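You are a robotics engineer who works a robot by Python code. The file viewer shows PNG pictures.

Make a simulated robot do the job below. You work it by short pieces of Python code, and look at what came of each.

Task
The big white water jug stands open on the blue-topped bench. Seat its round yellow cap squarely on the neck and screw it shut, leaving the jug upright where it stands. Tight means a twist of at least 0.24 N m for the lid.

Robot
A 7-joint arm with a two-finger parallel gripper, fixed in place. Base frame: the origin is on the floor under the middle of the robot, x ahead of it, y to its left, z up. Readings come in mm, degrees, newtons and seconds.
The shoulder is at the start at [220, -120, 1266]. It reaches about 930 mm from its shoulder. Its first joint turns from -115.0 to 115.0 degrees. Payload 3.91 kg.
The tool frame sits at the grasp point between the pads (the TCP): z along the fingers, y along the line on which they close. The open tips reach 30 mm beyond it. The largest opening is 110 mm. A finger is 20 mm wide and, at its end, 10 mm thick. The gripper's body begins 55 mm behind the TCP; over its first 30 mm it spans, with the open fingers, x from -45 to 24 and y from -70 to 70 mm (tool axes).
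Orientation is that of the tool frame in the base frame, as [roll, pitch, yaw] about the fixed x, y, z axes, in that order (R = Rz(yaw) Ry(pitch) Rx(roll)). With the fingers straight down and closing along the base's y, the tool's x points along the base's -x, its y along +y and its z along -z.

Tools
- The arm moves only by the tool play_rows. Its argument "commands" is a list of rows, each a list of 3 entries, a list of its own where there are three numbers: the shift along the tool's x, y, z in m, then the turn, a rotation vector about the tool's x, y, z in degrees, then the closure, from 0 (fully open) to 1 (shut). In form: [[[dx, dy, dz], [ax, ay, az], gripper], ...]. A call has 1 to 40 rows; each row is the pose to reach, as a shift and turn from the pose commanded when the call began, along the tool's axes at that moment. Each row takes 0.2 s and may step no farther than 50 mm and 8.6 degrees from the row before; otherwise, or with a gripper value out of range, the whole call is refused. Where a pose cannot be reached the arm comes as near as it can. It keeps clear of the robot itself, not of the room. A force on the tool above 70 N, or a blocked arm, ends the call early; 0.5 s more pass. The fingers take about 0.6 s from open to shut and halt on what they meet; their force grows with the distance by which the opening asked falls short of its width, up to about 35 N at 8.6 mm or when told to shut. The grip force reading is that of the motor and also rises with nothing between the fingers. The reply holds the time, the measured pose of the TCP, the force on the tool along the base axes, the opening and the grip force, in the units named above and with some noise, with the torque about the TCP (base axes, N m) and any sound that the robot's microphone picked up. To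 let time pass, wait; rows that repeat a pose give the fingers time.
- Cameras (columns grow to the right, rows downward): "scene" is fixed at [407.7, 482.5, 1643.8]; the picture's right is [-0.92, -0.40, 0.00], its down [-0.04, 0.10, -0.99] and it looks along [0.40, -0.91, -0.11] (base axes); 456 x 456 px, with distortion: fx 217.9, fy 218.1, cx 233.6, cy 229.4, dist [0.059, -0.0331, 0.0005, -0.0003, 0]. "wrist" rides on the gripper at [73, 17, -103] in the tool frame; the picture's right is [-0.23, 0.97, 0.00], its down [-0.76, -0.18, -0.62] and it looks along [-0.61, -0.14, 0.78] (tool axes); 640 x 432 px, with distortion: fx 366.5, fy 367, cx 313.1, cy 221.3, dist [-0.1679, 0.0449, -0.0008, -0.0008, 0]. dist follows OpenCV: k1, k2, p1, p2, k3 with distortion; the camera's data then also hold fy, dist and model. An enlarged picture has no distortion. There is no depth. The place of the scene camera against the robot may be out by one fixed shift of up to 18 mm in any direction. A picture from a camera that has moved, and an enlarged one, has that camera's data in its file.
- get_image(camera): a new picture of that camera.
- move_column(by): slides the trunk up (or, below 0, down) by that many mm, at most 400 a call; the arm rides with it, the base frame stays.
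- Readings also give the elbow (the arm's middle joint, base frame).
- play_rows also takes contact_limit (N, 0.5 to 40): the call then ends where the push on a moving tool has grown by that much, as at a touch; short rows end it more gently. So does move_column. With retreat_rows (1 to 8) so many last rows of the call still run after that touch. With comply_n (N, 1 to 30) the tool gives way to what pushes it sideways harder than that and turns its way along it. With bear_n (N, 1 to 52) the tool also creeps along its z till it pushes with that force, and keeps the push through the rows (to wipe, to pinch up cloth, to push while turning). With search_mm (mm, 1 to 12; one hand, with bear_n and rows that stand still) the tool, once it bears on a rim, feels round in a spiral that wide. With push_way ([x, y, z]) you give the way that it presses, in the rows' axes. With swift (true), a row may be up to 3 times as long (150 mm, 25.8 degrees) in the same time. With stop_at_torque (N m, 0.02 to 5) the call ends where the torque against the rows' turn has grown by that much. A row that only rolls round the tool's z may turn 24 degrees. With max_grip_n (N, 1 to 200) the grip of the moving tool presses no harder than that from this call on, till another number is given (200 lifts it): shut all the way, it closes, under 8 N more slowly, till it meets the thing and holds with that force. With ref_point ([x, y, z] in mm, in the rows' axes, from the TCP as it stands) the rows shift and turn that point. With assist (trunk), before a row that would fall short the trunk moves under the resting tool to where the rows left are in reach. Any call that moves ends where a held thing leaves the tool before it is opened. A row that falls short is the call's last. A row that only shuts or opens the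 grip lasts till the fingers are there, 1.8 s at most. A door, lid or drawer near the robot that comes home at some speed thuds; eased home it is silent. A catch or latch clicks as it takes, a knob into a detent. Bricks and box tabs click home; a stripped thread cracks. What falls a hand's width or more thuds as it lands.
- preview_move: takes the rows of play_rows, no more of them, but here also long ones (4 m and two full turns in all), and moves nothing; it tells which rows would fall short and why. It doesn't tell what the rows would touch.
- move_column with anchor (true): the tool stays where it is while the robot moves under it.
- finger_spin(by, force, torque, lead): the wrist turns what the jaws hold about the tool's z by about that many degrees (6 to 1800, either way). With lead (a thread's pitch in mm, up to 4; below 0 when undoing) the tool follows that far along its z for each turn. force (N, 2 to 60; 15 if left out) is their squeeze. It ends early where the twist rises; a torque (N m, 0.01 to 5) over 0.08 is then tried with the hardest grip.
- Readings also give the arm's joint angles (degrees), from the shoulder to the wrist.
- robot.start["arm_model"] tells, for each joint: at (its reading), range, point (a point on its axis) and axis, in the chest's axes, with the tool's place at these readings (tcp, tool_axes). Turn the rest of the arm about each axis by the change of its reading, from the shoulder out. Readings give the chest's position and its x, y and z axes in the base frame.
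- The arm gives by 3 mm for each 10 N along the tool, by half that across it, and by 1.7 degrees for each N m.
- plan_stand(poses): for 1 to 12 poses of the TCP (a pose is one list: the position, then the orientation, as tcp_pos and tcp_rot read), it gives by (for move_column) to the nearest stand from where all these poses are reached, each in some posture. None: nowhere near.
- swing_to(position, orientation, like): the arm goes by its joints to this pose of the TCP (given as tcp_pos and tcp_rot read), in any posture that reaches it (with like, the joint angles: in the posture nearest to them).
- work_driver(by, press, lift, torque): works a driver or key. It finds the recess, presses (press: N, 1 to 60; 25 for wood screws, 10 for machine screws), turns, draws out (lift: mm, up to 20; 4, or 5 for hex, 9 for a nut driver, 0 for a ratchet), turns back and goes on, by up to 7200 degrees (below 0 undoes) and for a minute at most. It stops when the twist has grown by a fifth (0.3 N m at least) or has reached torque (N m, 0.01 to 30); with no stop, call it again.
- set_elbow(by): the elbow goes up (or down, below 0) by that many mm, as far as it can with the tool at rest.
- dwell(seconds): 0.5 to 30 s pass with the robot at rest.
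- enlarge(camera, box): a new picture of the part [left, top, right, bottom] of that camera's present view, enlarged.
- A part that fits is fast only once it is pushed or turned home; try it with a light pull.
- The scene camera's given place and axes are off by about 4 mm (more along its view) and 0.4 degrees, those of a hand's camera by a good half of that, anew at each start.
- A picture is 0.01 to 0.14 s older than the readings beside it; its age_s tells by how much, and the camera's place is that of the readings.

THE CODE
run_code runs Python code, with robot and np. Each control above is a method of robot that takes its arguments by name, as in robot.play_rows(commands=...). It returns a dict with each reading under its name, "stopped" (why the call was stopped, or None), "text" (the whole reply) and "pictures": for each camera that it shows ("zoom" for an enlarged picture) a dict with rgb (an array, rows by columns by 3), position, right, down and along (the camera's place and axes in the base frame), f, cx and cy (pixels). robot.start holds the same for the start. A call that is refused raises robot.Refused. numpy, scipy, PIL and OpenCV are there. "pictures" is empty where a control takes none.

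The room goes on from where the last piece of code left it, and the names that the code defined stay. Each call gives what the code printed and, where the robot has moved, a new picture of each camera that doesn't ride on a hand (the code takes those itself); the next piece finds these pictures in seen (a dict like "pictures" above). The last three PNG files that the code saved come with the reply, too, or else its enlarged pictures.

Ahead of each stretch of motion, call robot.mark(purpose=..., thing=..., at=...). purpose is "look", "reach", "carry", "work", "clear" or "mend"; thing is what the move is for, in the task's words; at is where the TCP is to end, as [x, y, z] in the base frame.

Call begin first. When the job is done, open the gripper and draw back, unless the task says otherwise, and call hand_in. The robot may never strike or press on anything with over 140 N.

Request:
begin()

```text
The code runs in /workdir/runs/start0.
time_s: 0.0
tcp_pos: [560.0, -363.7, 1351.0]
tcp_rot: [-180.0, 0.0, -180.0]
wrist_force: [0.3, 0.5, -0.4]
moment: [-0.02, -0.01, 0.02]
width: 109.7
grip_force: 0.1
joint angles: [47.0, 7.5, 12.7, 103.2, -1.8, 69.5, -33.8]
elbow: [285.6, -180.5, 1640.2]
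trunk travel left (down, up): [-841.0, 149.0]
chest position: [220.6, -2.2, 1266.0]
chest axes: [[1.0, 0.0002, -0.0007], [-0.0002, 1.0, 0.0008], [0.0007, -0.0008, 1.0]]
at 0 s; pictures: scene
```

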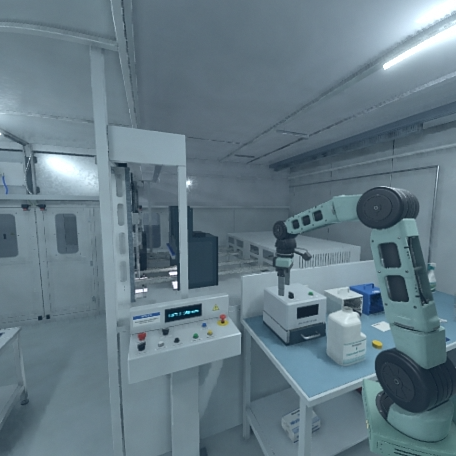

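```python
from PIL import Image
import json
print({k:v for k,v in robot.start.items() if k not in('pictures',)})
r=robot.enlarge(camera='scene',box=[300,280,410,390]); z1=r['pictures']['zoom']
print({k:v for k,v in z1.items() if k!='rgb'}, z1['rgb'].shape)
Image.fromarray(z1['rgb']).save('z1.png')
r=robot.get_image(camera='wrist'); w0=r['pictures']['wrist']
print({k:v for k,v in w0.items() if k!='rgb'})
Image.fromarray(w0['rgb']).save('w0.png')
r=robot.enlarge(camera='scene',box=[230,200,456,426]); z2=r['pictures']['zoom']
Image.fromarray(z2['rgb']).save('z2.png')
```

```text
{'stopped': None, 'text': 'time_s: 0.0\ntcp_pos: [560.0, -363.7, 1351.0]\ntcp_rot: [-180.0, 0.0, -180.0]\nwrist_force: [0.3, 0.5, -0.4]\nmoment: [-0.02, -0.01, 0.02]\nwidth: 109.7\ngrip_force: 0.1\njoint angles: [47.0, 7.5, 12.7, 103.2, -1.8, 69.5, -33.8]\nelbow: [285.6, -180.5, 1640.2]\ntrunk travel left (down, up): [-841.0, 149.0]\nchest position: [220.6, -2.2, 1266.0]\nchest axes: [[1.0, 0.0002, -0.0007], [-0.0002, 1.0, 0.0008], [0.0007, -0.0008, 1.0]]', 'time_s': 0.0, 'tcp_pos': [560.0, -363.7, 1351.0], 'tcp_rot': [-180.0, 0.0, -180.0], 'wrist_force': [0.3, 0.5, -0.4], 'moment': [-0.02, -0.01, 0.02], 'width': 109.7, 'grip_force': 0.1, 'joint angles': [47.0, 7.5, 12.7, 103.2, -1.8, 69.5, -33.8], 'elbow': [285.6, -180.5, 1640.2], 'trunk travel left (down, up)': [-841.0, 149.0], 'chest position': [220.6, -2.2, 1266.0], 'chest axes': [[1.0, 0.0002, -0.0007], [-0.0002, 1.0, 0.0008], [0.0007, -0.0008, 1.0]], 'arm_model': {'at': [47.01, 7.55, 12.72, 103.18, -1.78, 69.47, -33.78], 'range': [[-112.0, 112.0], [-18.0, 155.0], [-147.0, 147.0], [2.0, 147.0], [-164.0, 164.0], [-115.0, 115.0], [-172.0, 172.0]], 'point': [[-0.9, -119.1, -99.5], [-0.9, -119.0, 0.5], [9.2, -129.9, 114.0], [64.2, -176.6, 374.0],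 [158.9, -241.3, 371.7], [338.0, -361.2, 291.2], [338.1, -361.3, 221.2]], 'axis': [[0.0007, -0.0008, -1.0], [0.7315, 0.6818, 0.0], [0.0888, -0.0953, 0.9915], [0.5647, 0.8248, 0.0287], [0.7786, -0.521, -0.3497], [0.5559, 0.8312, -0.0005], [0.0006, -0.0009, -1.0]], 'slides': [False, False, False, False, False, False, False], 'tcp': [338.2, -361.4, 86.2], 'tool_axes': [[-1.0, -0.0001, -0.0006], [-0.0001, 1.0, -0.0009], [0.0006, -0.0009, -1.0]]}}
{'position': array([ 407.7,  482.5, 1643.8]), 'right': array([-0.9161, -0.401 ,  0.    ]), 'down': array([-0.0435,  0.0995, -0.9941]), 'along': array([ 0.3986, -0.9107, -0.1086]), 'f': 925.5, 'cx': -275.6, 'cy': -209.5, 'age_s': 0.078} (456, 456, 3)
{'position': array([ 486.4, -346.1, 1454. ]), 'right': array([ 0.2258,  0.9742, -0.    ]), 'down': array([ 0.7619, -0.1766,  0.6232]), 'along': array([ 0.6071, -0.1407, -0.7821]), 'f': 366.5, 'cx': 313.1, 'cy': 221.3, 'fy': 367.0, 'dist': array([-0.1679,  0.0449, -0.0008, -0.0008,  0.    ]), 'model': 'radial', 'age_s': 0.027}
at 0 s; pictures: z1.png, w0.png, z2.png
```

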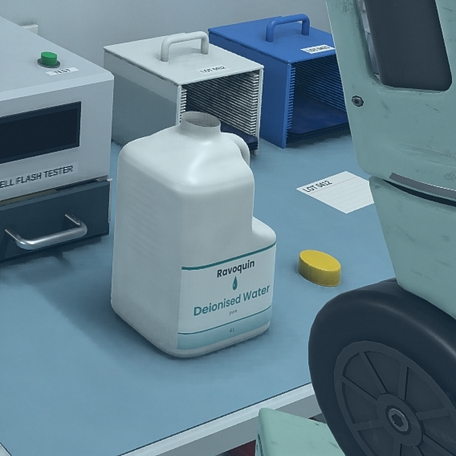

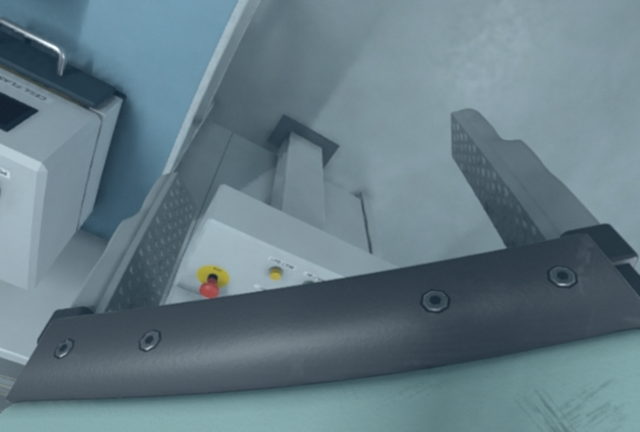

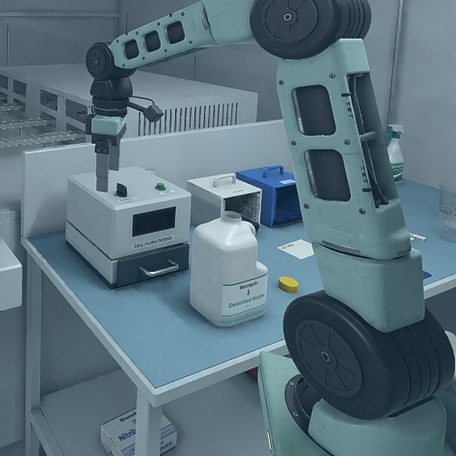

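```python
import cv2
from scipy.spatial.transform import Rotation as Rot
def ray(p,u,v):
    if 'dist' in p and p.get('dist') is not None:
        K=np.array([[p['f'],0,p['cx']],[0,p.get('fy',p['f']),p['cy']],[0,0,1]])
        x,y=cv2.undistortPointsIter(np.array([[[u,v]]],float),K,np.array(p['dist'],float),None,None,(3,100,1e-10))[0,0]
    else:
        x,y=(u-p['cx'])/p['f'],(v-p['cy'])/p['f']
    d=p['along']+x*p['right']+y*p['down']
    return np.array(p['position'],float),d/np.linalg.norm(d)
def atz(p,u,v,z):
    o,d=ray(p,u,v); return o+d*(z-o[2])/d[2]
def proj(p,P):
    q=np.array(P,float)-p['position']; c=np.array([q@p['right'],q@p['down'],q@p['along']])
    if p.get('dist') is not None:
        K=np.array([[p['f'],0,p['cx']],[0,p.get('fy',p['f']),p['cy']],[0,0,1]])
        return cv2.projectPoints(c[None],np.zeros(3),np.zeros(3),K,np.array(p['dist'],float))[0][0,0]
    return np.array([p['cx']+p['f']*c[0]/c[2],p['cy']+p['f']*c[1]/c[2]])
def tri(*rs):
    A=np.zeros((3,3));b=np.zeros(3)
    for o,d in rs:
        M=np.eye(3)-np.outer(d,d);A+=M;b+=M@o
    P=np.linalg.solve(A,b)
    return P,[float(np.linalg.norm(np.cross(P-o,d))) for o,d in rs]
def zoom(cam,box,name=None):
    p=robot.enlarge(camera=cam,box=box)['pictures']['zoom']
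    if name: Image.fromarray(p['rgb']).save(name)
    return p
def big(p,name,s=2):
    im=Image.fromarray(p['rgb']); im.resize((im.width*s,im.height*s),Image.BICUBIC).save(name)
za=zoom('scene',[262,280,338,356]); big(za,'za.png')
zb=zoom('scene',[318,296,394,372]); big(zb,'zb.png')
zc=zoom('wrist',[0,0,280,200]); big(zc,'zc.png')
print(zc['rgb'].shape)
for z in (750,800,850,900,950):
    print(z,'cap',atz(z1,319,275,z).round(),'jug corner',atz(z1,178,357,z).round(),'table corner',atz(z2,155,390,z).round(),atz(z2,25,240,z).round(), 'wrist edge',atz(w0,238,0,z).round(),atz(w0,165,172,z).round())
```

```text
(435, 640, 3)
750 cap [  105. -1104.   750.] jug corner [ 312. -822.  750.] table corner [ 466. -527.  750.] [  999. -1044.   750.] wrist edge [ 525. -489.  750.] [ 817. -769.  750.]
800 cap [  122. -1015.   800.] jug corner [ 317. -749.  800.] table corner [ 463. -470.  800.] [ 966. -958.  800.] wrist edge [ 523. -479.  800.] [ 794. -739.  800.]
850 cap [ 139. -926.  850.] jug corner [ 322. -676.  850.] table corner [ 459. -414.  850.] [ 933. -873.  850.] wrist edge [ 520. -469.  850.] [ 770. -709.  850.]
900 cap [ 156. -837.  900.] jug corner [ 328. -603.  900.] table corner [ 456. -357.  900.] [ 900. -787.  900.] wrist edge [ 517. -458.  900.] [ 747. -679.  900.]
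950 cap [ 173. -749.  950.] jug corner [ 333. -530.  950.] table corner [ 453. -301.  950.] [ 867. -702.  950.] wrist edge [ 514. -448.  950.] [ 723. -649.  950.]
at 0 s; pictures: za.png, zb.png, zc.png
```

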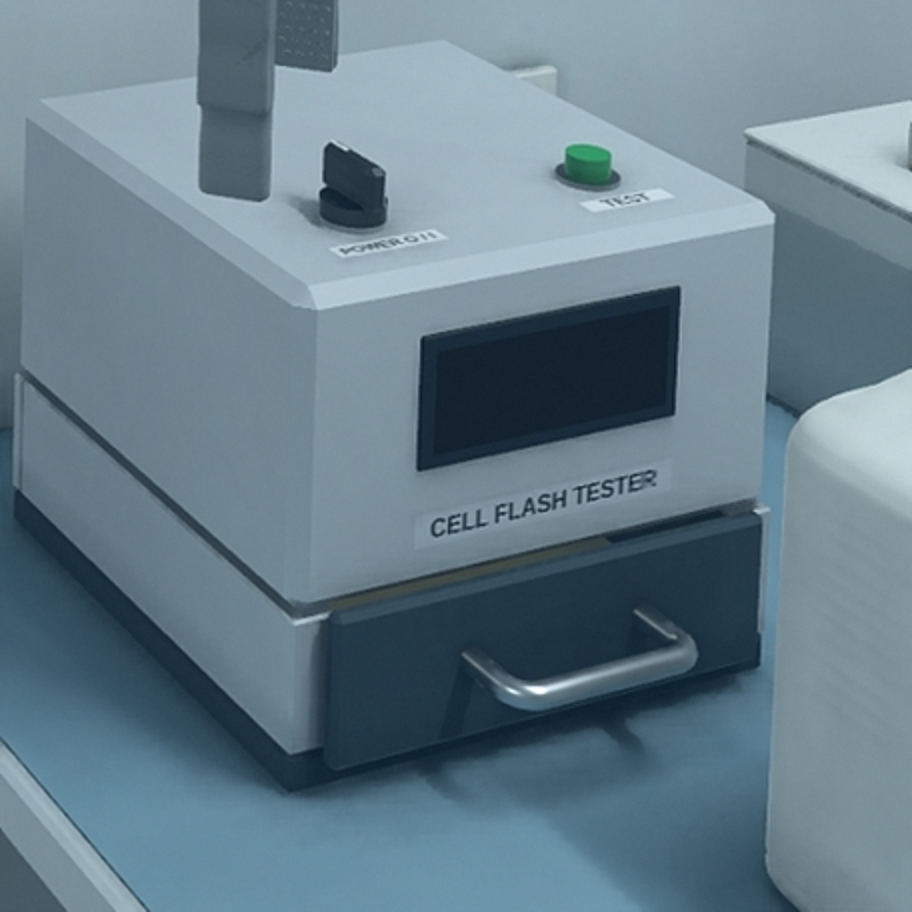

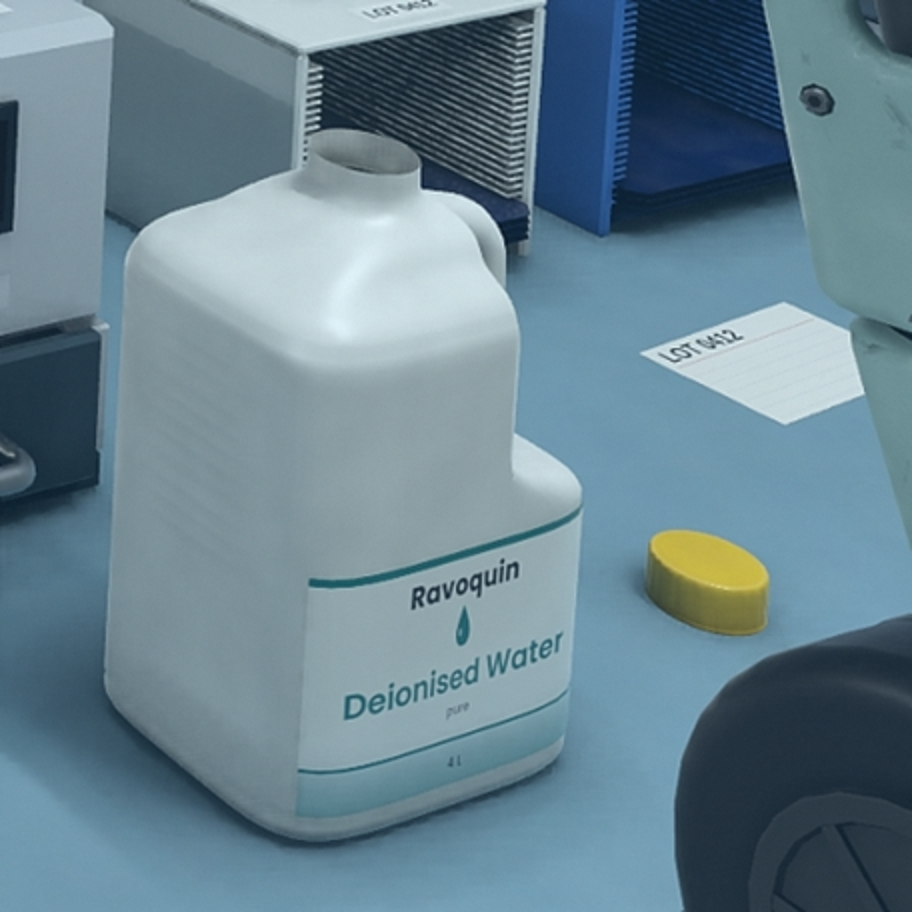

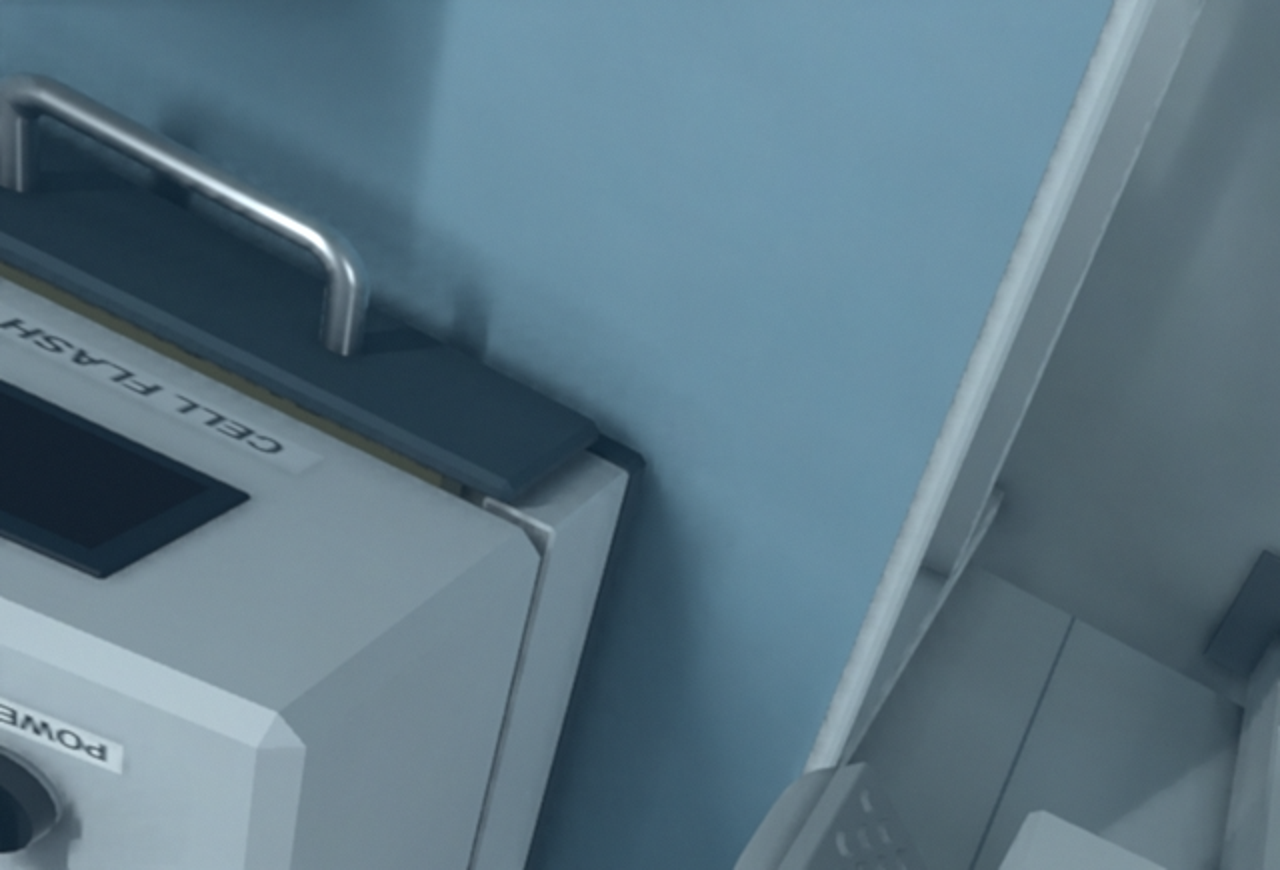

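```python
def h(u): return (u+0.5)/2-0.5
for a,c in [((287,790),(645,462)),((417,470),(250,495)),((420,336),(103,578)),((293,622),(553,532))]:
    print(tri(ray(za,h(a[0]),h(a[1])),ray(zc,h(c[0]),h(c[1]))))
for z in (850,870,890,900):
    print(z,'cap top',atz(zb,h(708),h(560),z+20).round(),'cap L/R',atz(zb,h(647),h(548),z+20).round(),atz(zb,h(769),h(574),z+20).round())
    print('   jug', [atz(zb,h(u),h(v),z).round() for u,v in[(106,697),(300,842),(565,755)]])
for z in (1080,1100,1120,1140,1160):
    print(z,'neck',atz(zb,h(364),h(152),z).round(),np.linalg.norm(atz(zb,h(308),h(143),z)-atz(zb,h(421),h(162),z)))
print(proj(za,[560,-363.7+60,1321])*2,proj(za,[560,-363.7-60,1321])*2)
```

```text
(array([ 607.31659681, -703.24604754,  858.94222286]), [2.0407979315481874, 2.0407979315482287])
(array([ 558.38056612, -753.89179184, 1002.26654789]), [1.112212990064782, 1.1122129900644022])
(array([ 559.42460328, -757.00871427, 1067.17977195]), [1.158021247288343, 1.1580212472883522])
(array([ 606.3624866 , -702.7052556 ,  943.02875395]), [1.827647638636299, 1.827647638636342])
850 cap top [ 139. -929.  870.] cap L/R [ 164. -928.  870.] [ 115. -928.  870.]
   jug [array([ 397., -740.,  850.]), array([ 322., -675.,  850.]), array([ 214., -779.,  850.])]
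870 cap top [ 146. -892.  890.] cap L/R [ 170. -892.  890.] [ 123. -891.  890.]
   jug [array([ 398., -709.,  870.]), array([ 324., -646.,  870.]), array([ 219., -747.,  870.])]
890 cap top [ 153. -856.  910.] cap L/R [ 177. -855.  910.] [ 130. -855.  910.]
   jug [array([ 398., -679.,  890.]), array([ 326., -616.,  890.]), array([ 224., -715.,  890.])]
900 cap top [ 157. -838.  920.] cap L/R [ 180. -837.  920.] [ 134. -837.  920.]
   jug [array([ 398., -663.,  900.]), array([ 327., -602.,  900.]), array([ 227., -700.,  900.])]
1080 neck [ 300. -839. 1080.] 46.000849804435596
1100 neck [ 304. -792. 1100.] 44.36903533815557
1120 neck [ 308. -745. 1120.] 42.737220871875486
1140 neck [ 311. -699. 1140.] 41.105406405595396
1160 neck [ 315. -652. 1160.] 39.473591939315305
[232.90578885 167.08063506] [303.25553441  41.34395749]
at 0 s; pictures: none, as the robot has not moved
```

```python
def Rm(rpy): return Rot.from_euler('xyz',rpy,degrees=True).as_matrix()
def rpy(R): return Rot.from_matrix(R).as_euler('xyz',degrees=True)
R0=Rm([-180,0,-180])
def Rt(az,tilt):
    # az: heading of -tool x ; tilt: fingers lean outward along heading
    return Rot.from_euler('z',az,degrees=True).as_matrix()@Rot.from_euler('y',-tilt,degrees=True).as_matrix()@R0
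cap=np.array([143,-910,875.])
for t in (0,10,15,20,25,30,35):
    R=Rt(-96,t); p=cap-R[:,2]*20
    print(t,R[:,2].round(2),robot.plan_stand(poses=[list(map(float,p))+list(map(float,rpy(R)))])['text'])
R=Rt(-85,0)
print(robot.plan_stand(poses=[[307,-745,1140]+list(map(float,rpy(R)))])['text'])
zd=zoom('scene',[356,322,400,366]); big(zd,'zd.png')
ze=zoom('scene',[340,240,456,356]); big(ze,'ze.png')
zf=zoom('scene',[255,215,345,305]); big(zf,'zf.png')
```

```text
0 [-0.  0. -1.] by: None
10 [-0.02 -0.17 -0.98] by: None
15 [-0.03 -0.26 -0.97] by: None
20 [-0.04 -0.34 -0.94] by: None
25 [-0.04 -0.42 -0.91] by: None
30 [-0.05 -0.5  -0.87] by: -200.0
35 [-0.06 -0.57 -0.82] by: -200.0
by: 0.0
at 0 s; pictures: scene, zd.png, ze.png, zf.png
```

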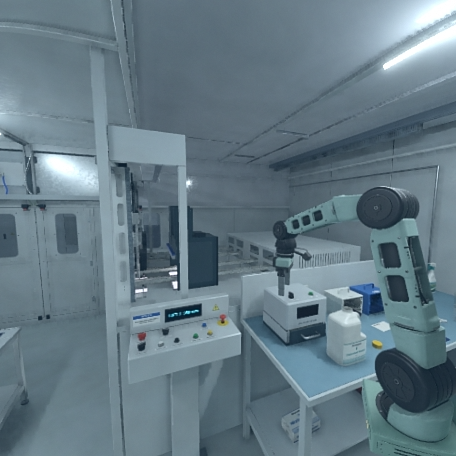

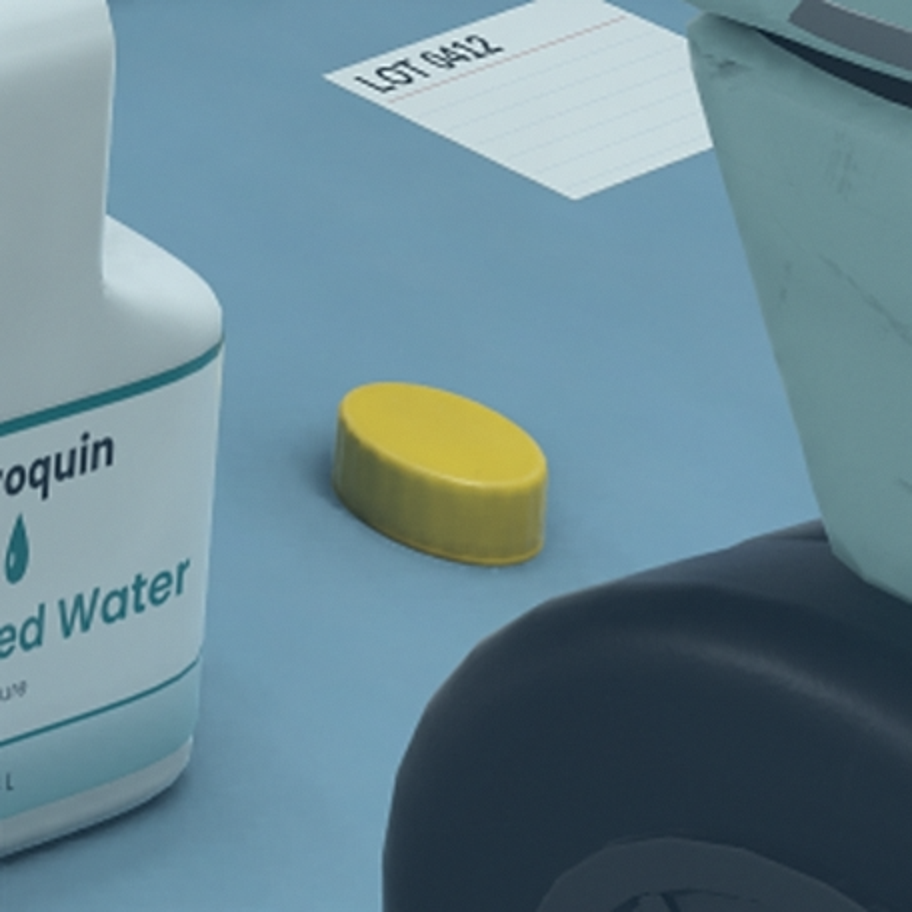

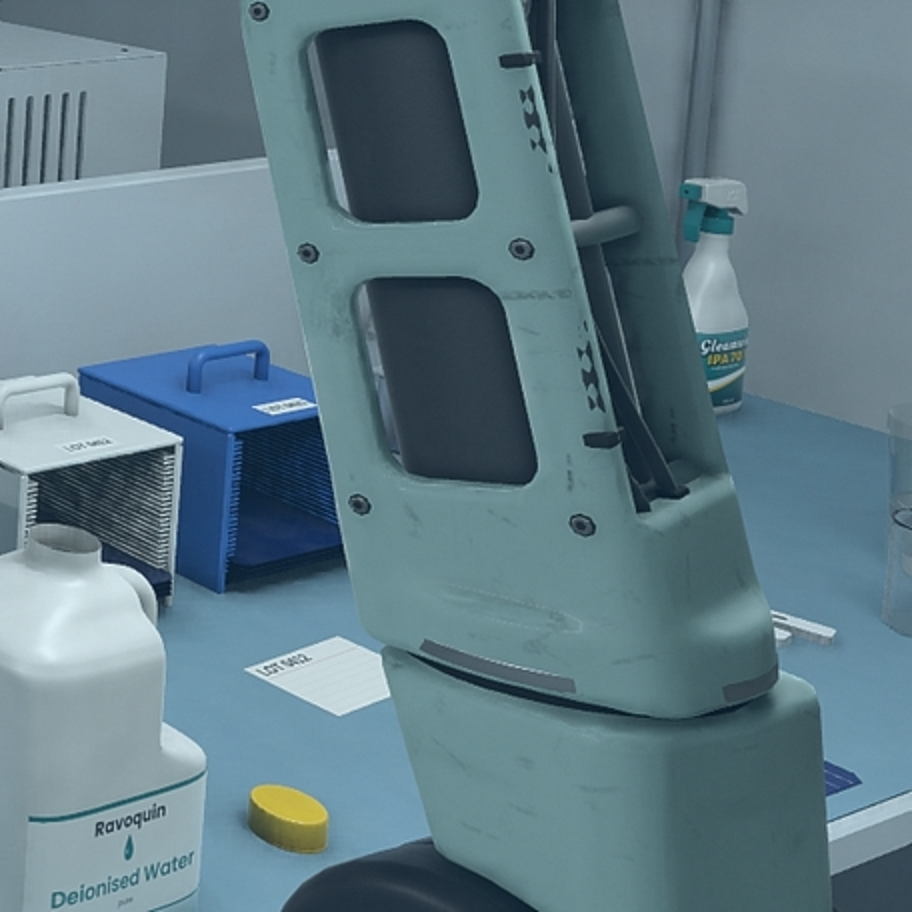

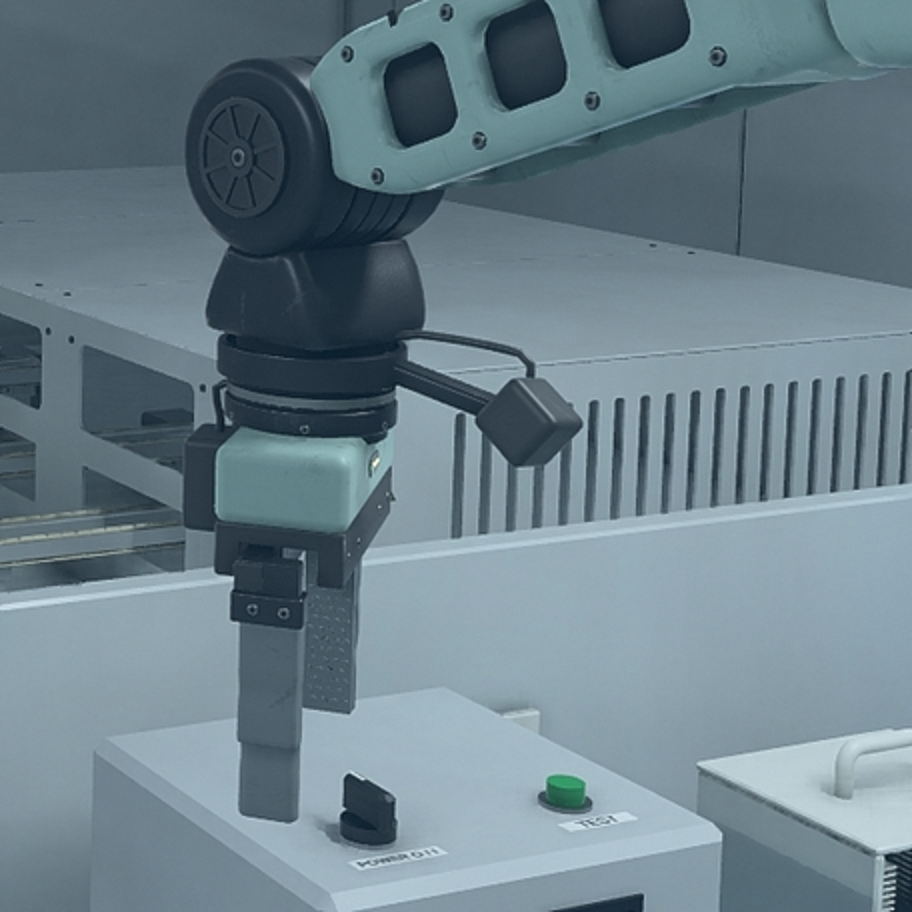

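```python
from scipy.optimize import least_squares
def sh(p,s):
    q=dict(p); q['position']=np.array(p['position'])+s; return q
obs=[((560,-363.7+65,1321),(269,821)),((560,-363.7-55,1321),(329,712))]
pairs=[((287,790),(645,462)),((417,470),(250,495)),((420,336),(103,578)),((293,622),(553,532))]
def res(s):
    r=[]
    for P,uv in obs: r+=list((proj(sh(zf,s),P)-[h(uv[0]),h(uv[1])])/1.5)
    for a,c in pairs: r.append(tri(ray(sh(za,s),h(a[0]),h(a[1])),ray(zc,h(c[0]),h(c[1])))[1][0]/2)
    return r+list(s/10)
S=least_squares(res,np.zeros(3)).x; print(S,np.round(res(S),2))
a,c=pairs[0]; T=tri(ray(sh(za,S),h(a[0]),h(a[1])),ray(zc,h(c[0]),h(c[1])))[0]; print(T)
print('cap',atz(sh(zd,S),h(443),h(433),T[2]+19))
print('jug',[atz(sh(zb,S),h(u),h(v),T[2]).round() for u,v in[(106,697),(300,842),(565,755)]])

cmd_p=np.array([560,-363.7,1351.]); cmd_R=R0.copy()
def to_rows(poses,p0=None,Ra=None):
    p0=cmd_p if p0 is None else p0; Ra=cmd_R if Ra is None else Ra
    return [[[float(x) for x in Ra.T@(p-p0)/1000],[float(x) for x in Rot.from_matrix(Ra.T@R).as_rotvec(degrees=True)],float(g)] for p,R,g in poses]
def path(p1,R1,g0,g1,ctrl=(),vmax=42,wmax=7.5,nmin=3,p0=None,Ra=None):
    from math import comb
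    p0=cmd_p if p0 is None else p0; Ra=cmd_R if Ra is None else Ra
    C=[p0]+[np.array(c,float) for c in ctrl]+[np.array(p1,float)]; k=len(C)-1
    rv=Rot.from_matrix(Ra.T@R1).as_rotvec()
    for n in range(nmin,41):
        s=(1-np.cos(np.pi*np.arange(n+1)/n))/2
        P=np.array([sum(comb(k,i)*t**i*(1-t)**(k-i)*C[i] for i in range(k+1)) for t in s])
        if np.linalg.norm(np.diff(P,axis=0),axis=1).max()<=vmax and np.diff(s).max()*np.degrees(np.linalg.norm(rv))<=wmax: break
    return [(P[i],Ra@Rot.from_rotvec(rv*s[i]).as_matrix(),g0+(g1-g0)*s[i]) for i in range(1,n+1)]
def show(r):
    print({k:r[k] for k in ('stopped','time_s','tcp_pos','tcp_rot','wrist_force','moment','width','grip_force','joint angles','elbow','chest position') if k in r})
def play(poses,**kw):
    global cmd_p,cmd_R,last
    r=robot.play_rows(commands=to_rows(poses),**kw); last=r
    if r['stopped'] is None and not any(k in kw for k in('bear_n','comply_n')): cmd_p,cmd_R=poses[-1][0].copy(),poses[-1][1].copy()
    else: cmd_p,cmd_R=np.array(r['tcp_pos'],float),Rm(r['tcp_rot'])
    print(r['text']); return r
def wcam(p,R):
    q=dict(w0)
    q['position']=np.array(p)+R@(R0.T@(w0['position']-[560,-363.7,1351.]))
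    for k in('right','down','along'): q[k]=R@R0.T@w0[k]
    return q
for p,az,t in [((250,-620,1280),-70,0),((270,-620,1290),-65,5),((230,-660,1270),-70,8),((220,-680,1270),-70,10),((200,-700,1270),-70,12)]:
    q=wcam(p,Rt(az,t)); print(p,az,t,'cap',proj(q,cap).round(),'neck',proj(q,[307,-745,1125]).round())
```

```text
[ 2.18496719 -2.15341048  7.07449769] [ 0.1   0.05 -0.13 -0.14  0.2   0.12  0.15  0.04  0.22 -0.22  0.71]
[ 606.17073811 -695.15869638  872.56521411]
cap [ 145.76579001 -905.33469196  891.56521411]
jug [array([ 400., -719.,  873.]), array([ 326., -654.,  873.]), array([ 220., -757.,  873.])]
(250, -620, 1280) -70 0 cap [229. 196.] neck [358. 222.]
(270, -620, 1290) -65 5 cap [198. 161.] neck [320. 195.]
(230, -660, 1270) -70 8 cap [231. 143.] neck [387. 164.]
(220, -680, 1270) -70 10 cap [234. 122.] neck [405. 138.]
(200, -700, 1270) -70 12 cap [244. 102.] neck [436. 112.]
at 0 s; pictures: none, as the robot has not moved
```

```python
W1=np.array([240,-650,1270.])
ps=path(W1,Rt(-72,8),0,0,ctrl=[(430,-560,1320)])
pv=robot.preview_move(commands=to_rows(ps)); print(len(ps),pv['text'])
```

```text
17 every row is in reach
at 0 s; pictures: scene
```

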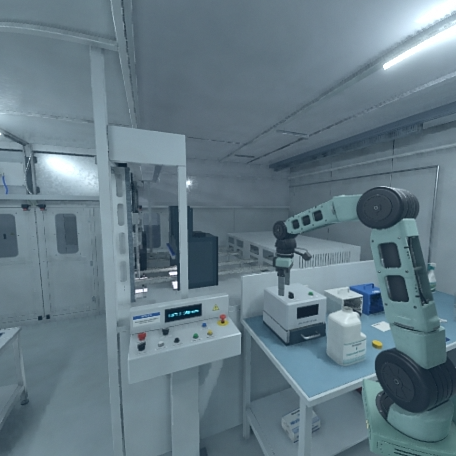

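```python
robot.mark(purpose='reach',thing='round yellow cap',at=[240,-650,1270])
r=play(ps); r1=r
w1=robot.get_image(camera='wrist')['pictures']['wrist']; big(w1,'w1.png')
print({k:v for k,v in w1.items() if k!='rgb'})
```

```text
time_s: 4.5
tcp_pos: [239.4, -649.0, 1268.5]
tcp_rot: [179.8, 8.1, 108.0]
wrist_force: [0.1, -0.4, 0.6]
moment: [0.06, -0.03, 0.03]
width: 109.7
grip_force: 0.1
joint angles: [79.0, 23.5, -13.3, 95.5, 10.0, 54.2, -24.2]
elbow: [247.9, -307.2, 1601.6]
joints allow a turn about the tool's z of: [240.0, -160.0]
trunk travel left (down, up): [-841.0, 149.0]
chest position: [220.3, -2.7, 1265.8]
chest axes: [[1.0, 0.0, -0.0004], [0.0, 1.0, 0.0011], [0.0004, -0.0011, 1.0]]
{'position': array([ 228.1, -561.3, 1362. ]), 'right': array([0.9956, 0.0866, 0.0358]), 'down': array([ 0.034 , -0.6899,  0.7231]), 'along': array([ 0.0873, -0.7187, -0.6898]), 'f': 366.5, 'cx': 313.1, 'cy': 221.3, 'fy': 367.0, 'dist': array([-0.1679,  0.0449, -0.0008, -0.0008,  0.    ]), 'model': 'radial', 'age_s': 0.037}
at 4 s; pictures: scene, w1.png
```

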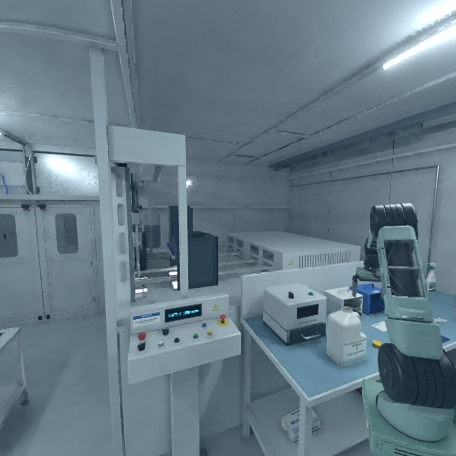

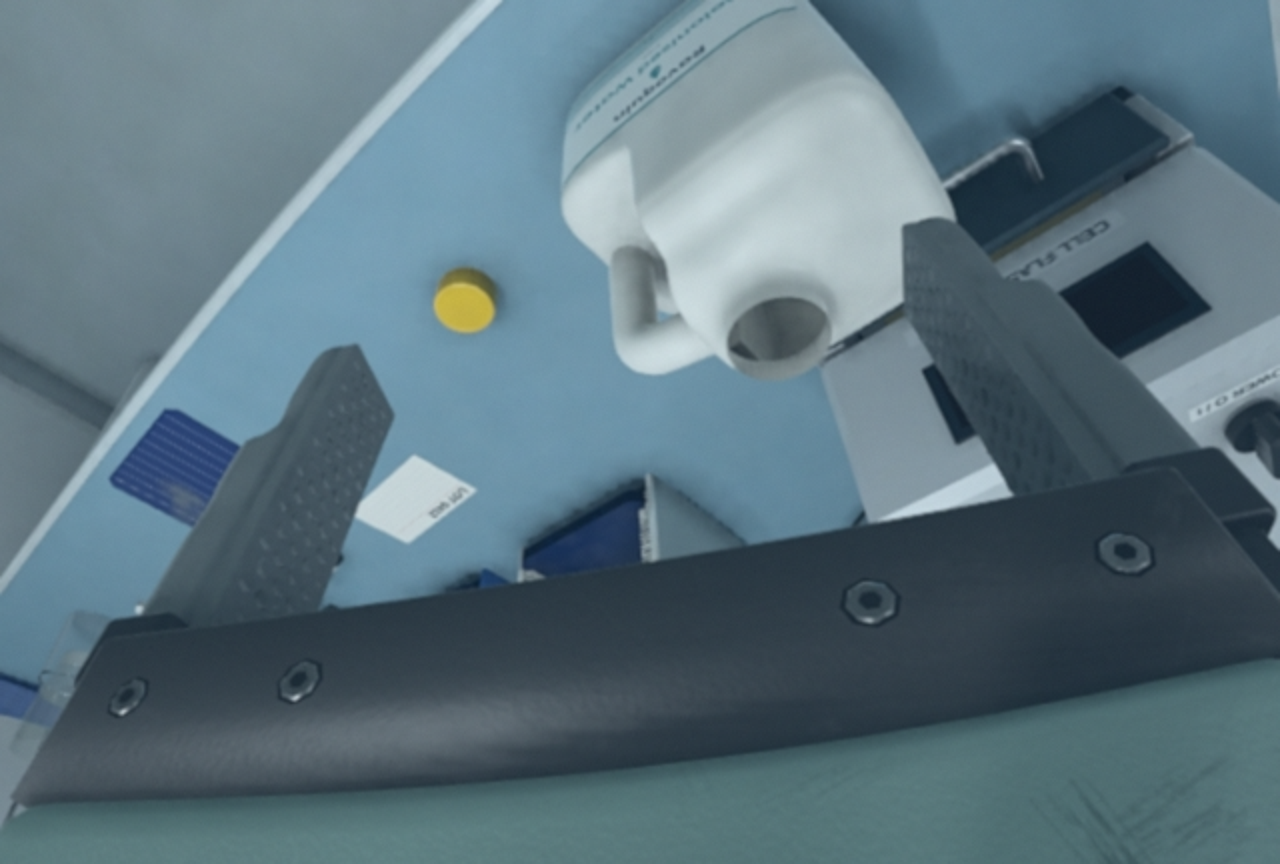

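```python
n1=zoom('wrist',[335,130,445,204]); big(n1,'n1.png')
c1=zoom('wrist',[178,113,288,187]); big(c1,'c1.png')
ns=zoom('scene',[328,290,368,330]); big(ns,'ns.png')
print('tester corner',tri(ray(w1,h(1122),h(86)),ray(zc,h(645),h(462))))
print('screen',tri(ray(w1,h(1148),h(241)),ray(zc,h(250),h(495))),tri(ray(w1,h(1212),h(308)),ray(zc,h(103),h(578))))
print('cap',tri(ray(w1,h(464),h(307)),ray(sh(zd,S),h(443),h(433))))
print('neck',tri(ray(w1,h(778),h(338)),ray(sh(zb,S),h(364),h(152))))
print('card',tri(ray(w1,h(477),h(490)),ray(sh(zd,S),h(323),h(76))),tri(ray(w1,h(414),h(455)),ray(sh(zd,S),h(576),h(200))))
```

```text
tester corner (array([ 603.33321715, -686.58135563,  884.12356151]), [1.5849685241732625, 1.5849685241733389])
screen (array([ 554.74350922, -728.52219601, 1029.01675415]), [0.9784104023476722, 0.9784104023478113]) (array([ 555.35461826, -728.93250893, 1092.3661885 ]), [0.9950597372060545, 0.9950597372059816])
cap (array([ 146.77182823, -904.08327596,  892.27642913]), [0.7553198907625851, 0.7553198907626634])
neck (array([ 311.57286088, -735.53460013, 1132.88090722]), [1.0109402472646727, 1.0109402472648041])
card (array([  137.97660141, -1160.19188818,   862.73509631]), [1.6620213504149204, 1.6620213504149528]) (array([   78.32087379, -1109.82190564,   862.26793819]), [0.9321671235882455, 0.9321671235883195])
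at 4 s; pictures: n1.png, c1.png, ns.png
```

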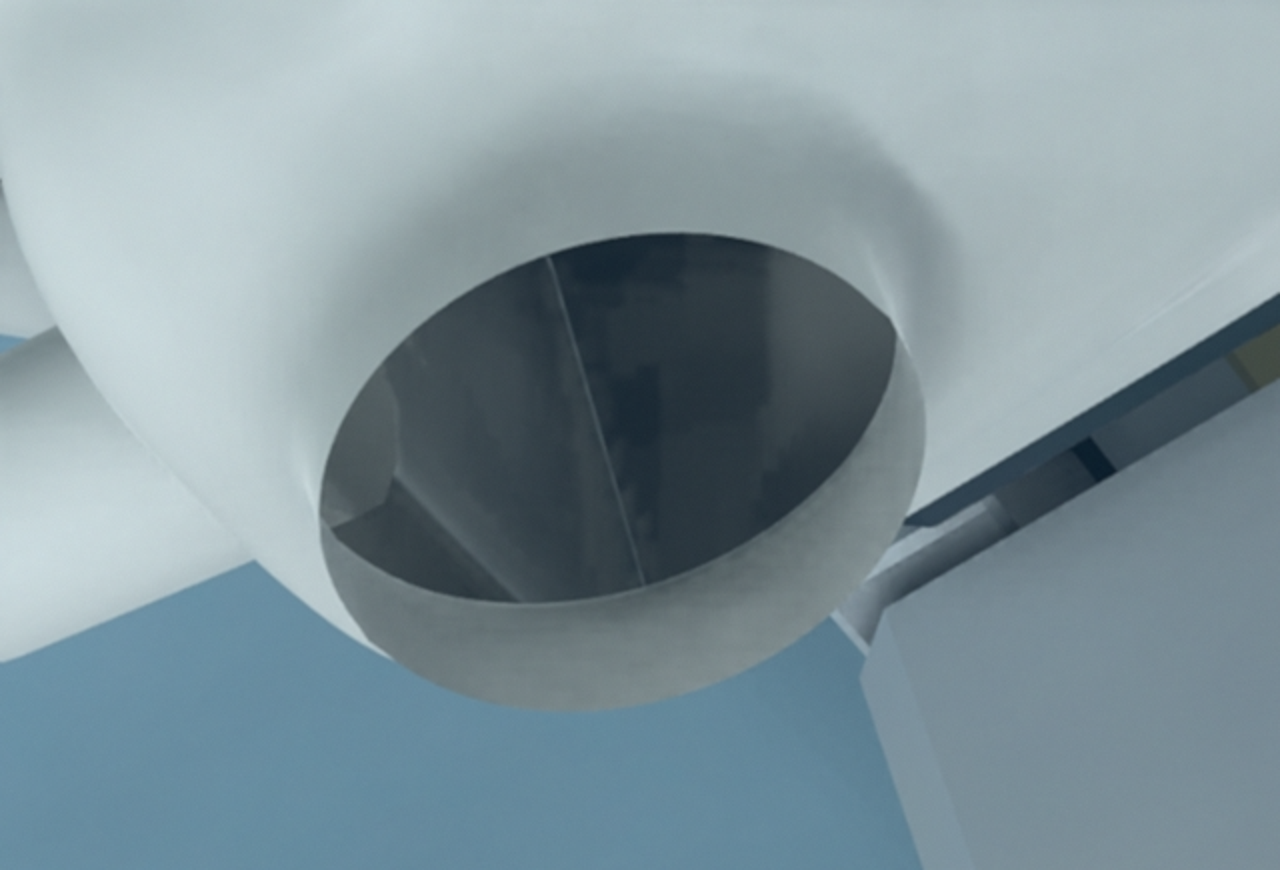

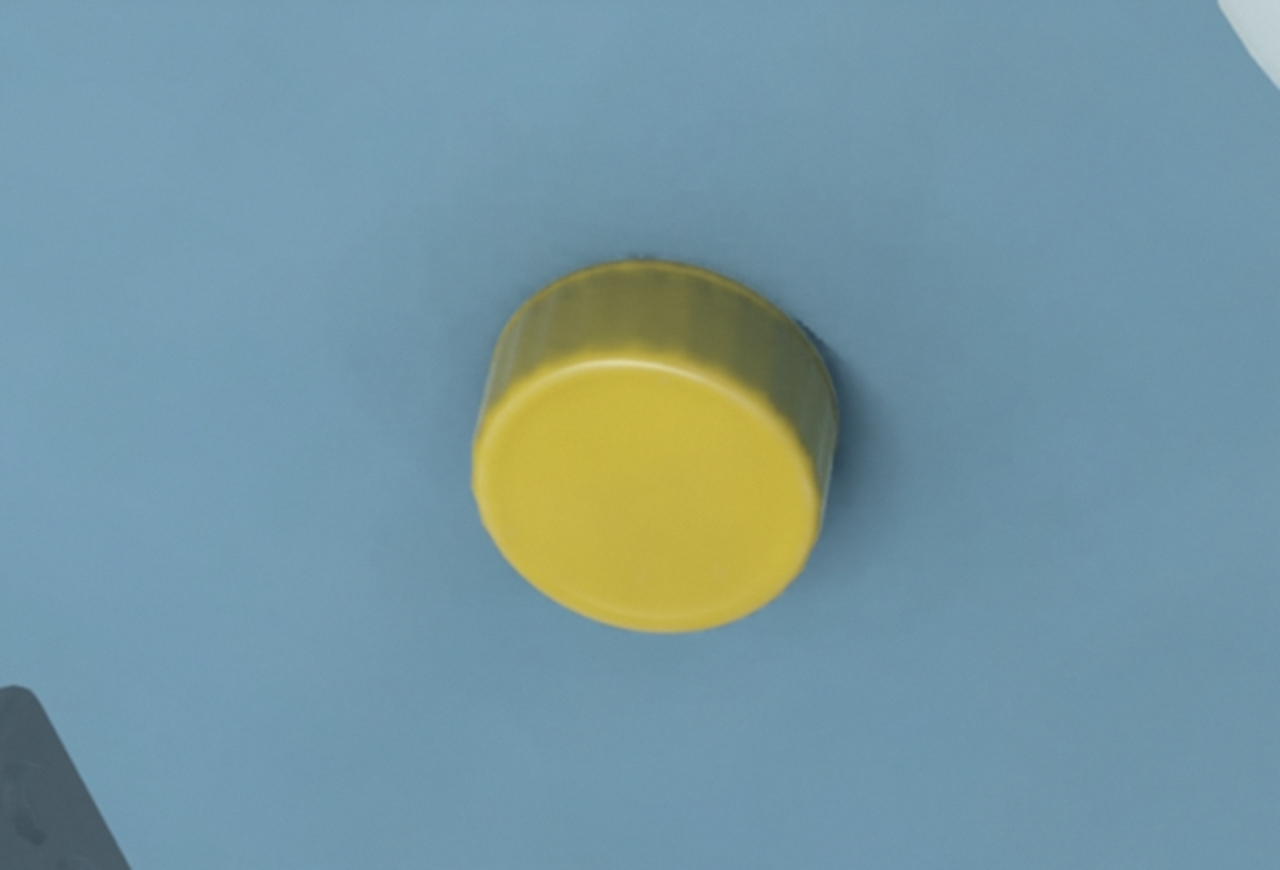

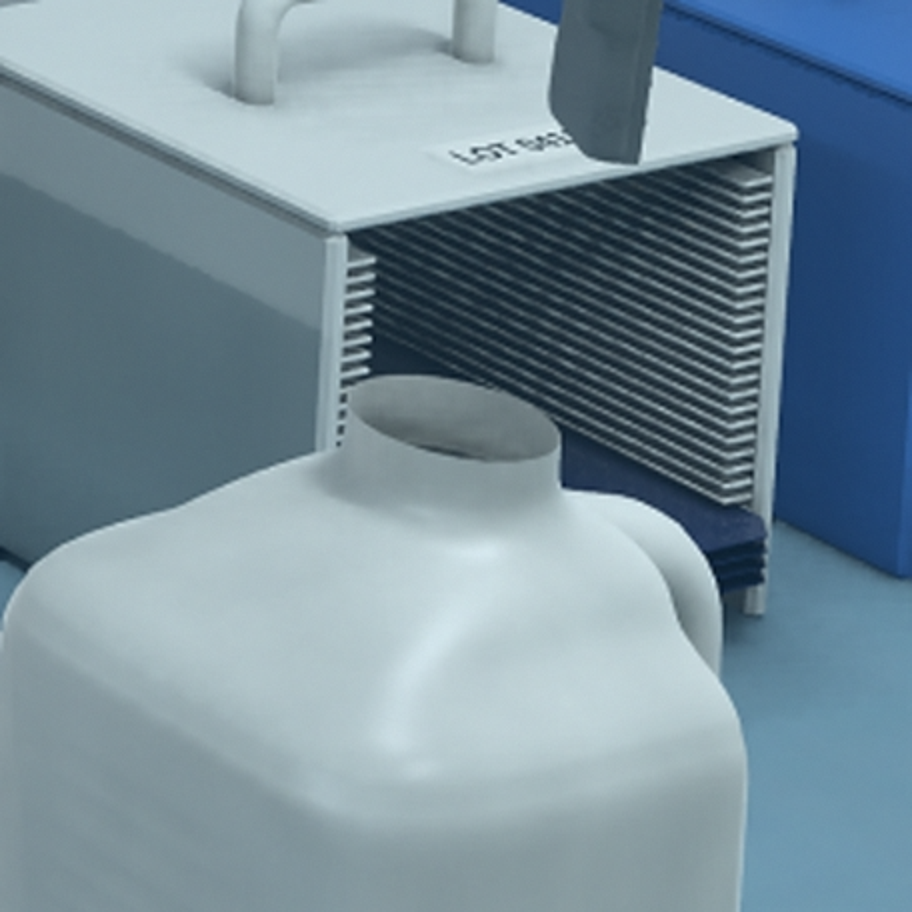

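```python
cap=np.array([147,-906,880.])
for az in (-80,-92):
  for dz in (0,100,200):
    for t in (20,24,28,32,36):
        R=Rt(az,t); p=cap-R[:,2]*26+[0,0,dz]
        ps=path(p,R,0,0.3,ctrl=[(140,-800,1200)])
        print(az,dz,t,robot.preview_move(commands=to_rows(ps))['text'][:260].replace('\n',' | '))
for nm,uv,z in [('handle top',(635,365),1100),('handle low',(612,260),1000),('corner',(562,205),990),('corner b',(566,110),880)]:
    print(nm,atz(w1,h(uv[0]),h(uv[1]),z).round())
```

```text
-80 0 20 would fall short: row 17, 18 (row 17: the arm is stretched; short by 7.0 mm and 0.0 degrees; the last pose is in reach with the trunk moved by -50.0 mm; with assist the robot looks for a place from which the rows are in reach)
-80 0 24 every row is in reach
-80 0 28 every row is in reach
-80 0 32 every row is in reach
-80 0 36 every row is in reach
-80 100 20 every row is in reach
-80 100 24 every row is in reach
-80 100 28 every row is in reach
-80 100 32 every row is in reach
-80 100 36 every row is in reach
-80 200 20 every row is in reach
-80 200 24 every row is in reach
-80 200 28 every row is in reach
-80 200 32 every row is in reach
-80 200 36 every row is in reach
-92 0 20 would fall short: row 18 (row 18: the arm is stretched; short by 5.0 mm and 0.0 degrees; the last pose is in reach with the trunk moved by -50.0 mm; with assist the robot looks for a place from which the rows are in reach)
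-92 0 24 every row is in reach
-92 0 28 every row is in reach
-92 0 32 every row is in reach
-92 0 36 every row is in reach
-92 100 20 every row is in reach
-92 100 24 every row is in reach
-92 100 28 every row is in reach
-92 100 32 every row is in reach
-92 100 36 every row is in reach
-92 200 20 every row is in reach
-92 200 24 every row is in reach
-92 200 28 every row is in reach
-92 200 32 every row is in reach
-92 200 36 every row is in reach
handle top [ 261. -782. 1100.]
handle low [ 252. -788. 1000.]
corner [ 223. -760.  990.]
corner b [ 222. -749.  880.]
at 4 s; pictures: scene
```

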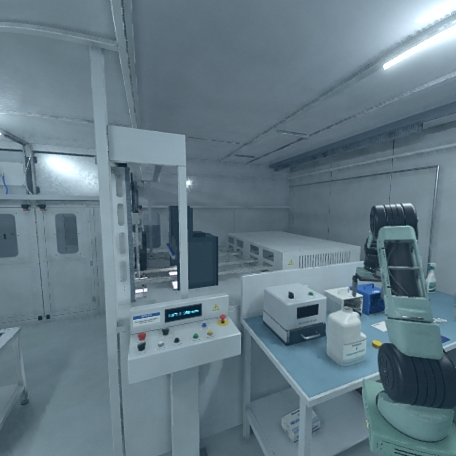

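```python
RG=Rt(-86,28)
W2=cap-RG[:,2]*95
ps=path(W2,RG,0,0.3,ctrl=[(150,-740,1260),(135,-810,1120)])
print(len(ps),[p.round().tolist() for p,_,_ in ps])
robot.mark(purpose='reach',thing='round yellow cap',at=[float(x) for x in W2])
r=play(ps); r2=r
w2=robot.get_image(camera='wrist')['pictures']['wrist']; big(w2,'w2.png')
u,v=proj(w2,cap); print(u,v)
```

```text
16 [[237.0, -653.0, 1270.0], [230.0, -660.0, 1268.0], [219.0, -672.0, 1265.0], [205.0, -688.0, 1258.0], [191.0, -707.0, 1245.0], [177.0, -728.0, 1227.0], [164.0, -749.0, 1202.0], [155.0, -770.0, 1172.0], [148.0, -790.0, 1137.0], [144.0, -808.0, 1100.0], [142.0, -824.0, 1064.0], [142.0, -838.0, 1031.0], [142.0, -848.0, 1003.0], [143.0, -856.0, 982.0], [144.0, -860.0, 968.0], [144.0, -862.0, 964.0]]
time_s: 8.1
tcp_pos: [143.5, -860.8, 965.0]
tcp_rot: [179.8, 28.1, 93.9]
wrist_force: [0.7, 0.1, -1.1]
moment: [0.0, 0.06, 0.0]
width: 77.2
grip_force: 0.0
joint angles: [95.1, 71.8, -4.9, 61.1, 26.2, 21.2, -31.9]
elbow: [183.9, -490.6, 1348.9]
joints allow a turn about the tool's z of: [220.0, -190.0]
trunk travel left (down, up): [-841.0, 149.0]
chest position: [219.3, -1.2, 1265.4]
chest axes: [[1.0, 0.0, -0.0003], [0.0, 1.0, 0.0016], [0.0003, -0.0016, 1.0]]
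316.1474682387146 103.01570919660979
at 8 s; pictures: scene, w2.png
```

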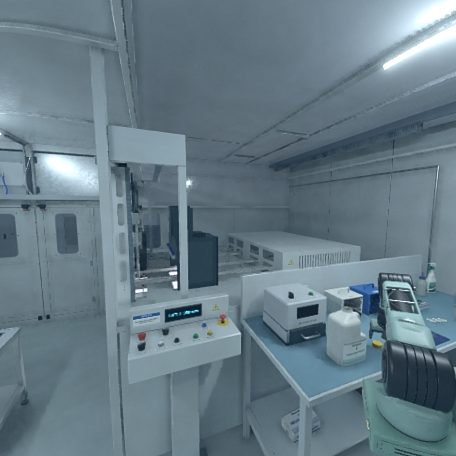

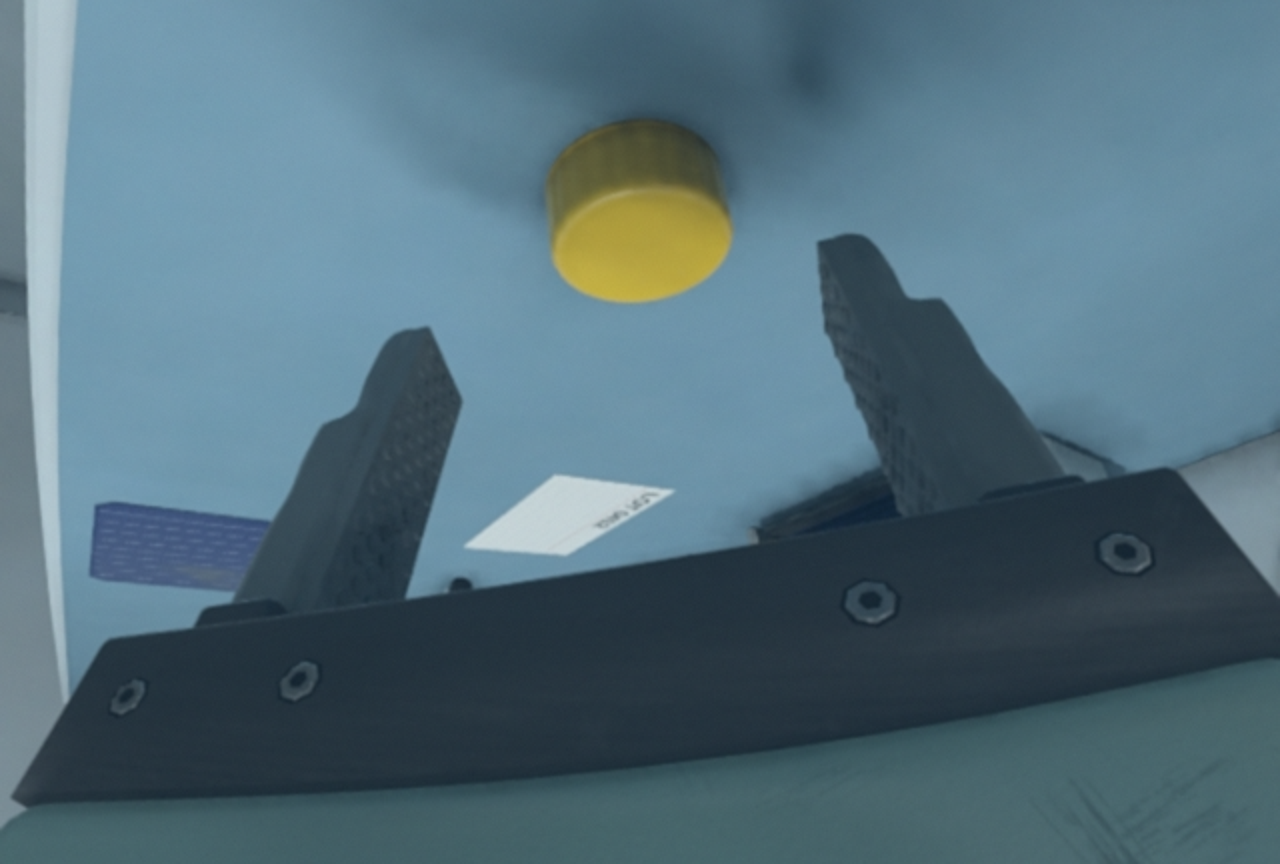

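```python
c2=zoom('wrist',[230,45,410,167]); big(c2,'c2.png')
f2=zoom('wrist',[170,95,470,298]); big(f2,'f2.png')
s2=zoom('scene',[345,305,405,365]); big(s2,'s2.png')
def ymask(p):
    a=cv2.GaussianBlur(p['rgb'].astype(np.float32),(0,0),0.8)
    m=((a[...,0]-a[...,2])/(a[...,0]+a[...,2]+1)>0.04).astype(np.uint8)
    n,l,st,_=cv2.connectedComponentsWithStats(m); k=1+np.argmax(st[1:,4]); return (l==k).astype(np.uint8)
ang=np.linspace(0,2*np.pi,48,endpoint=False); DIR=np.c_[np.cos(ang),np.sin(ang)]
def support(p):
    v,u=np.nonzero(ymask(p)); return (np.c_[u,v]@DIR.T).max(0)+0.3
def projN(p,P):
    q=P-p['position']; z=q@p['along']; return np.c_[p['cx']+p['f']*(q@p['right'])/z,p['cy']+p['f']*(q@p['down'])/z]
th=np.linspace(0,2*np.pi,180,endpoint=False); CIR=np.c_[np.cos(th),np.sin(th),0*th]
def cyl(c,r,H,R=np.eye(3)):
    return np.array(c)+np.r_[CIR*r,CIR*r+[0,0,H-1.5],CIR*(r-.45)+[0,0,H-.45],CIR*(r-1.5)+[0,0,H]]@R.T
sup={'c1':support(c1),'c2':support(c2),'zd':support(zd)}
def res(x):
    return np.concatenate([((projN(p,cyl(x[:3],x[3],x[4]))@DIR.T).max(0)-sup[k]) for k,p in(('c1',c1),('c2',c2))])
o=least_squares(res,[147,-906,870,24,20]); print(o.x,np.abs(o.fun).max(),o.fun.std())
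print('card',tri(ray(w1,h(477),h(490)),ray(w2,h(676),h(490))),tri(ray(w1,h(414),h(455)),ray(w2,h(555),h(474))),tri(ray(w1,h(408),h(544)),ray(w2,h(568),h(556))))
print('cell',tri(ray(w1,h(110),h(482)),ray(w2,h(91),h(577))),tri(ray(w1,h(171),h(409)),ray(w2,h(103),h(503))))
```

```text
[ 148.34108339 -901.18603095  877.38450767   23.82082414   22.69303177] 4.483904982632623 1.706909662813581
card (array([  142.72091886, -1138.51630389,   881.18644226]), [0.13946383033971518, 0.13946383033973458]) (array([   84.22888554, -1089.52907726,   880.74621609]), [0.5366495566905718, 0.5366495566905469]) (array([   60.33050849, -1232.65798902,   883.87960559]), [0.005993406685011415, 0.0059934066849026656])
cell (array([ -249.25969801, -1142.52386379,   885.26301399]), [1.5346691475625167, 1.5346691475625305]) (array([ -138.97560087, -1033.32740646,   884.65618192]), [0.840594379020294, 0.8405943790204278])
at 8 s; pictures: c2.png, f2.png, s2.png
```

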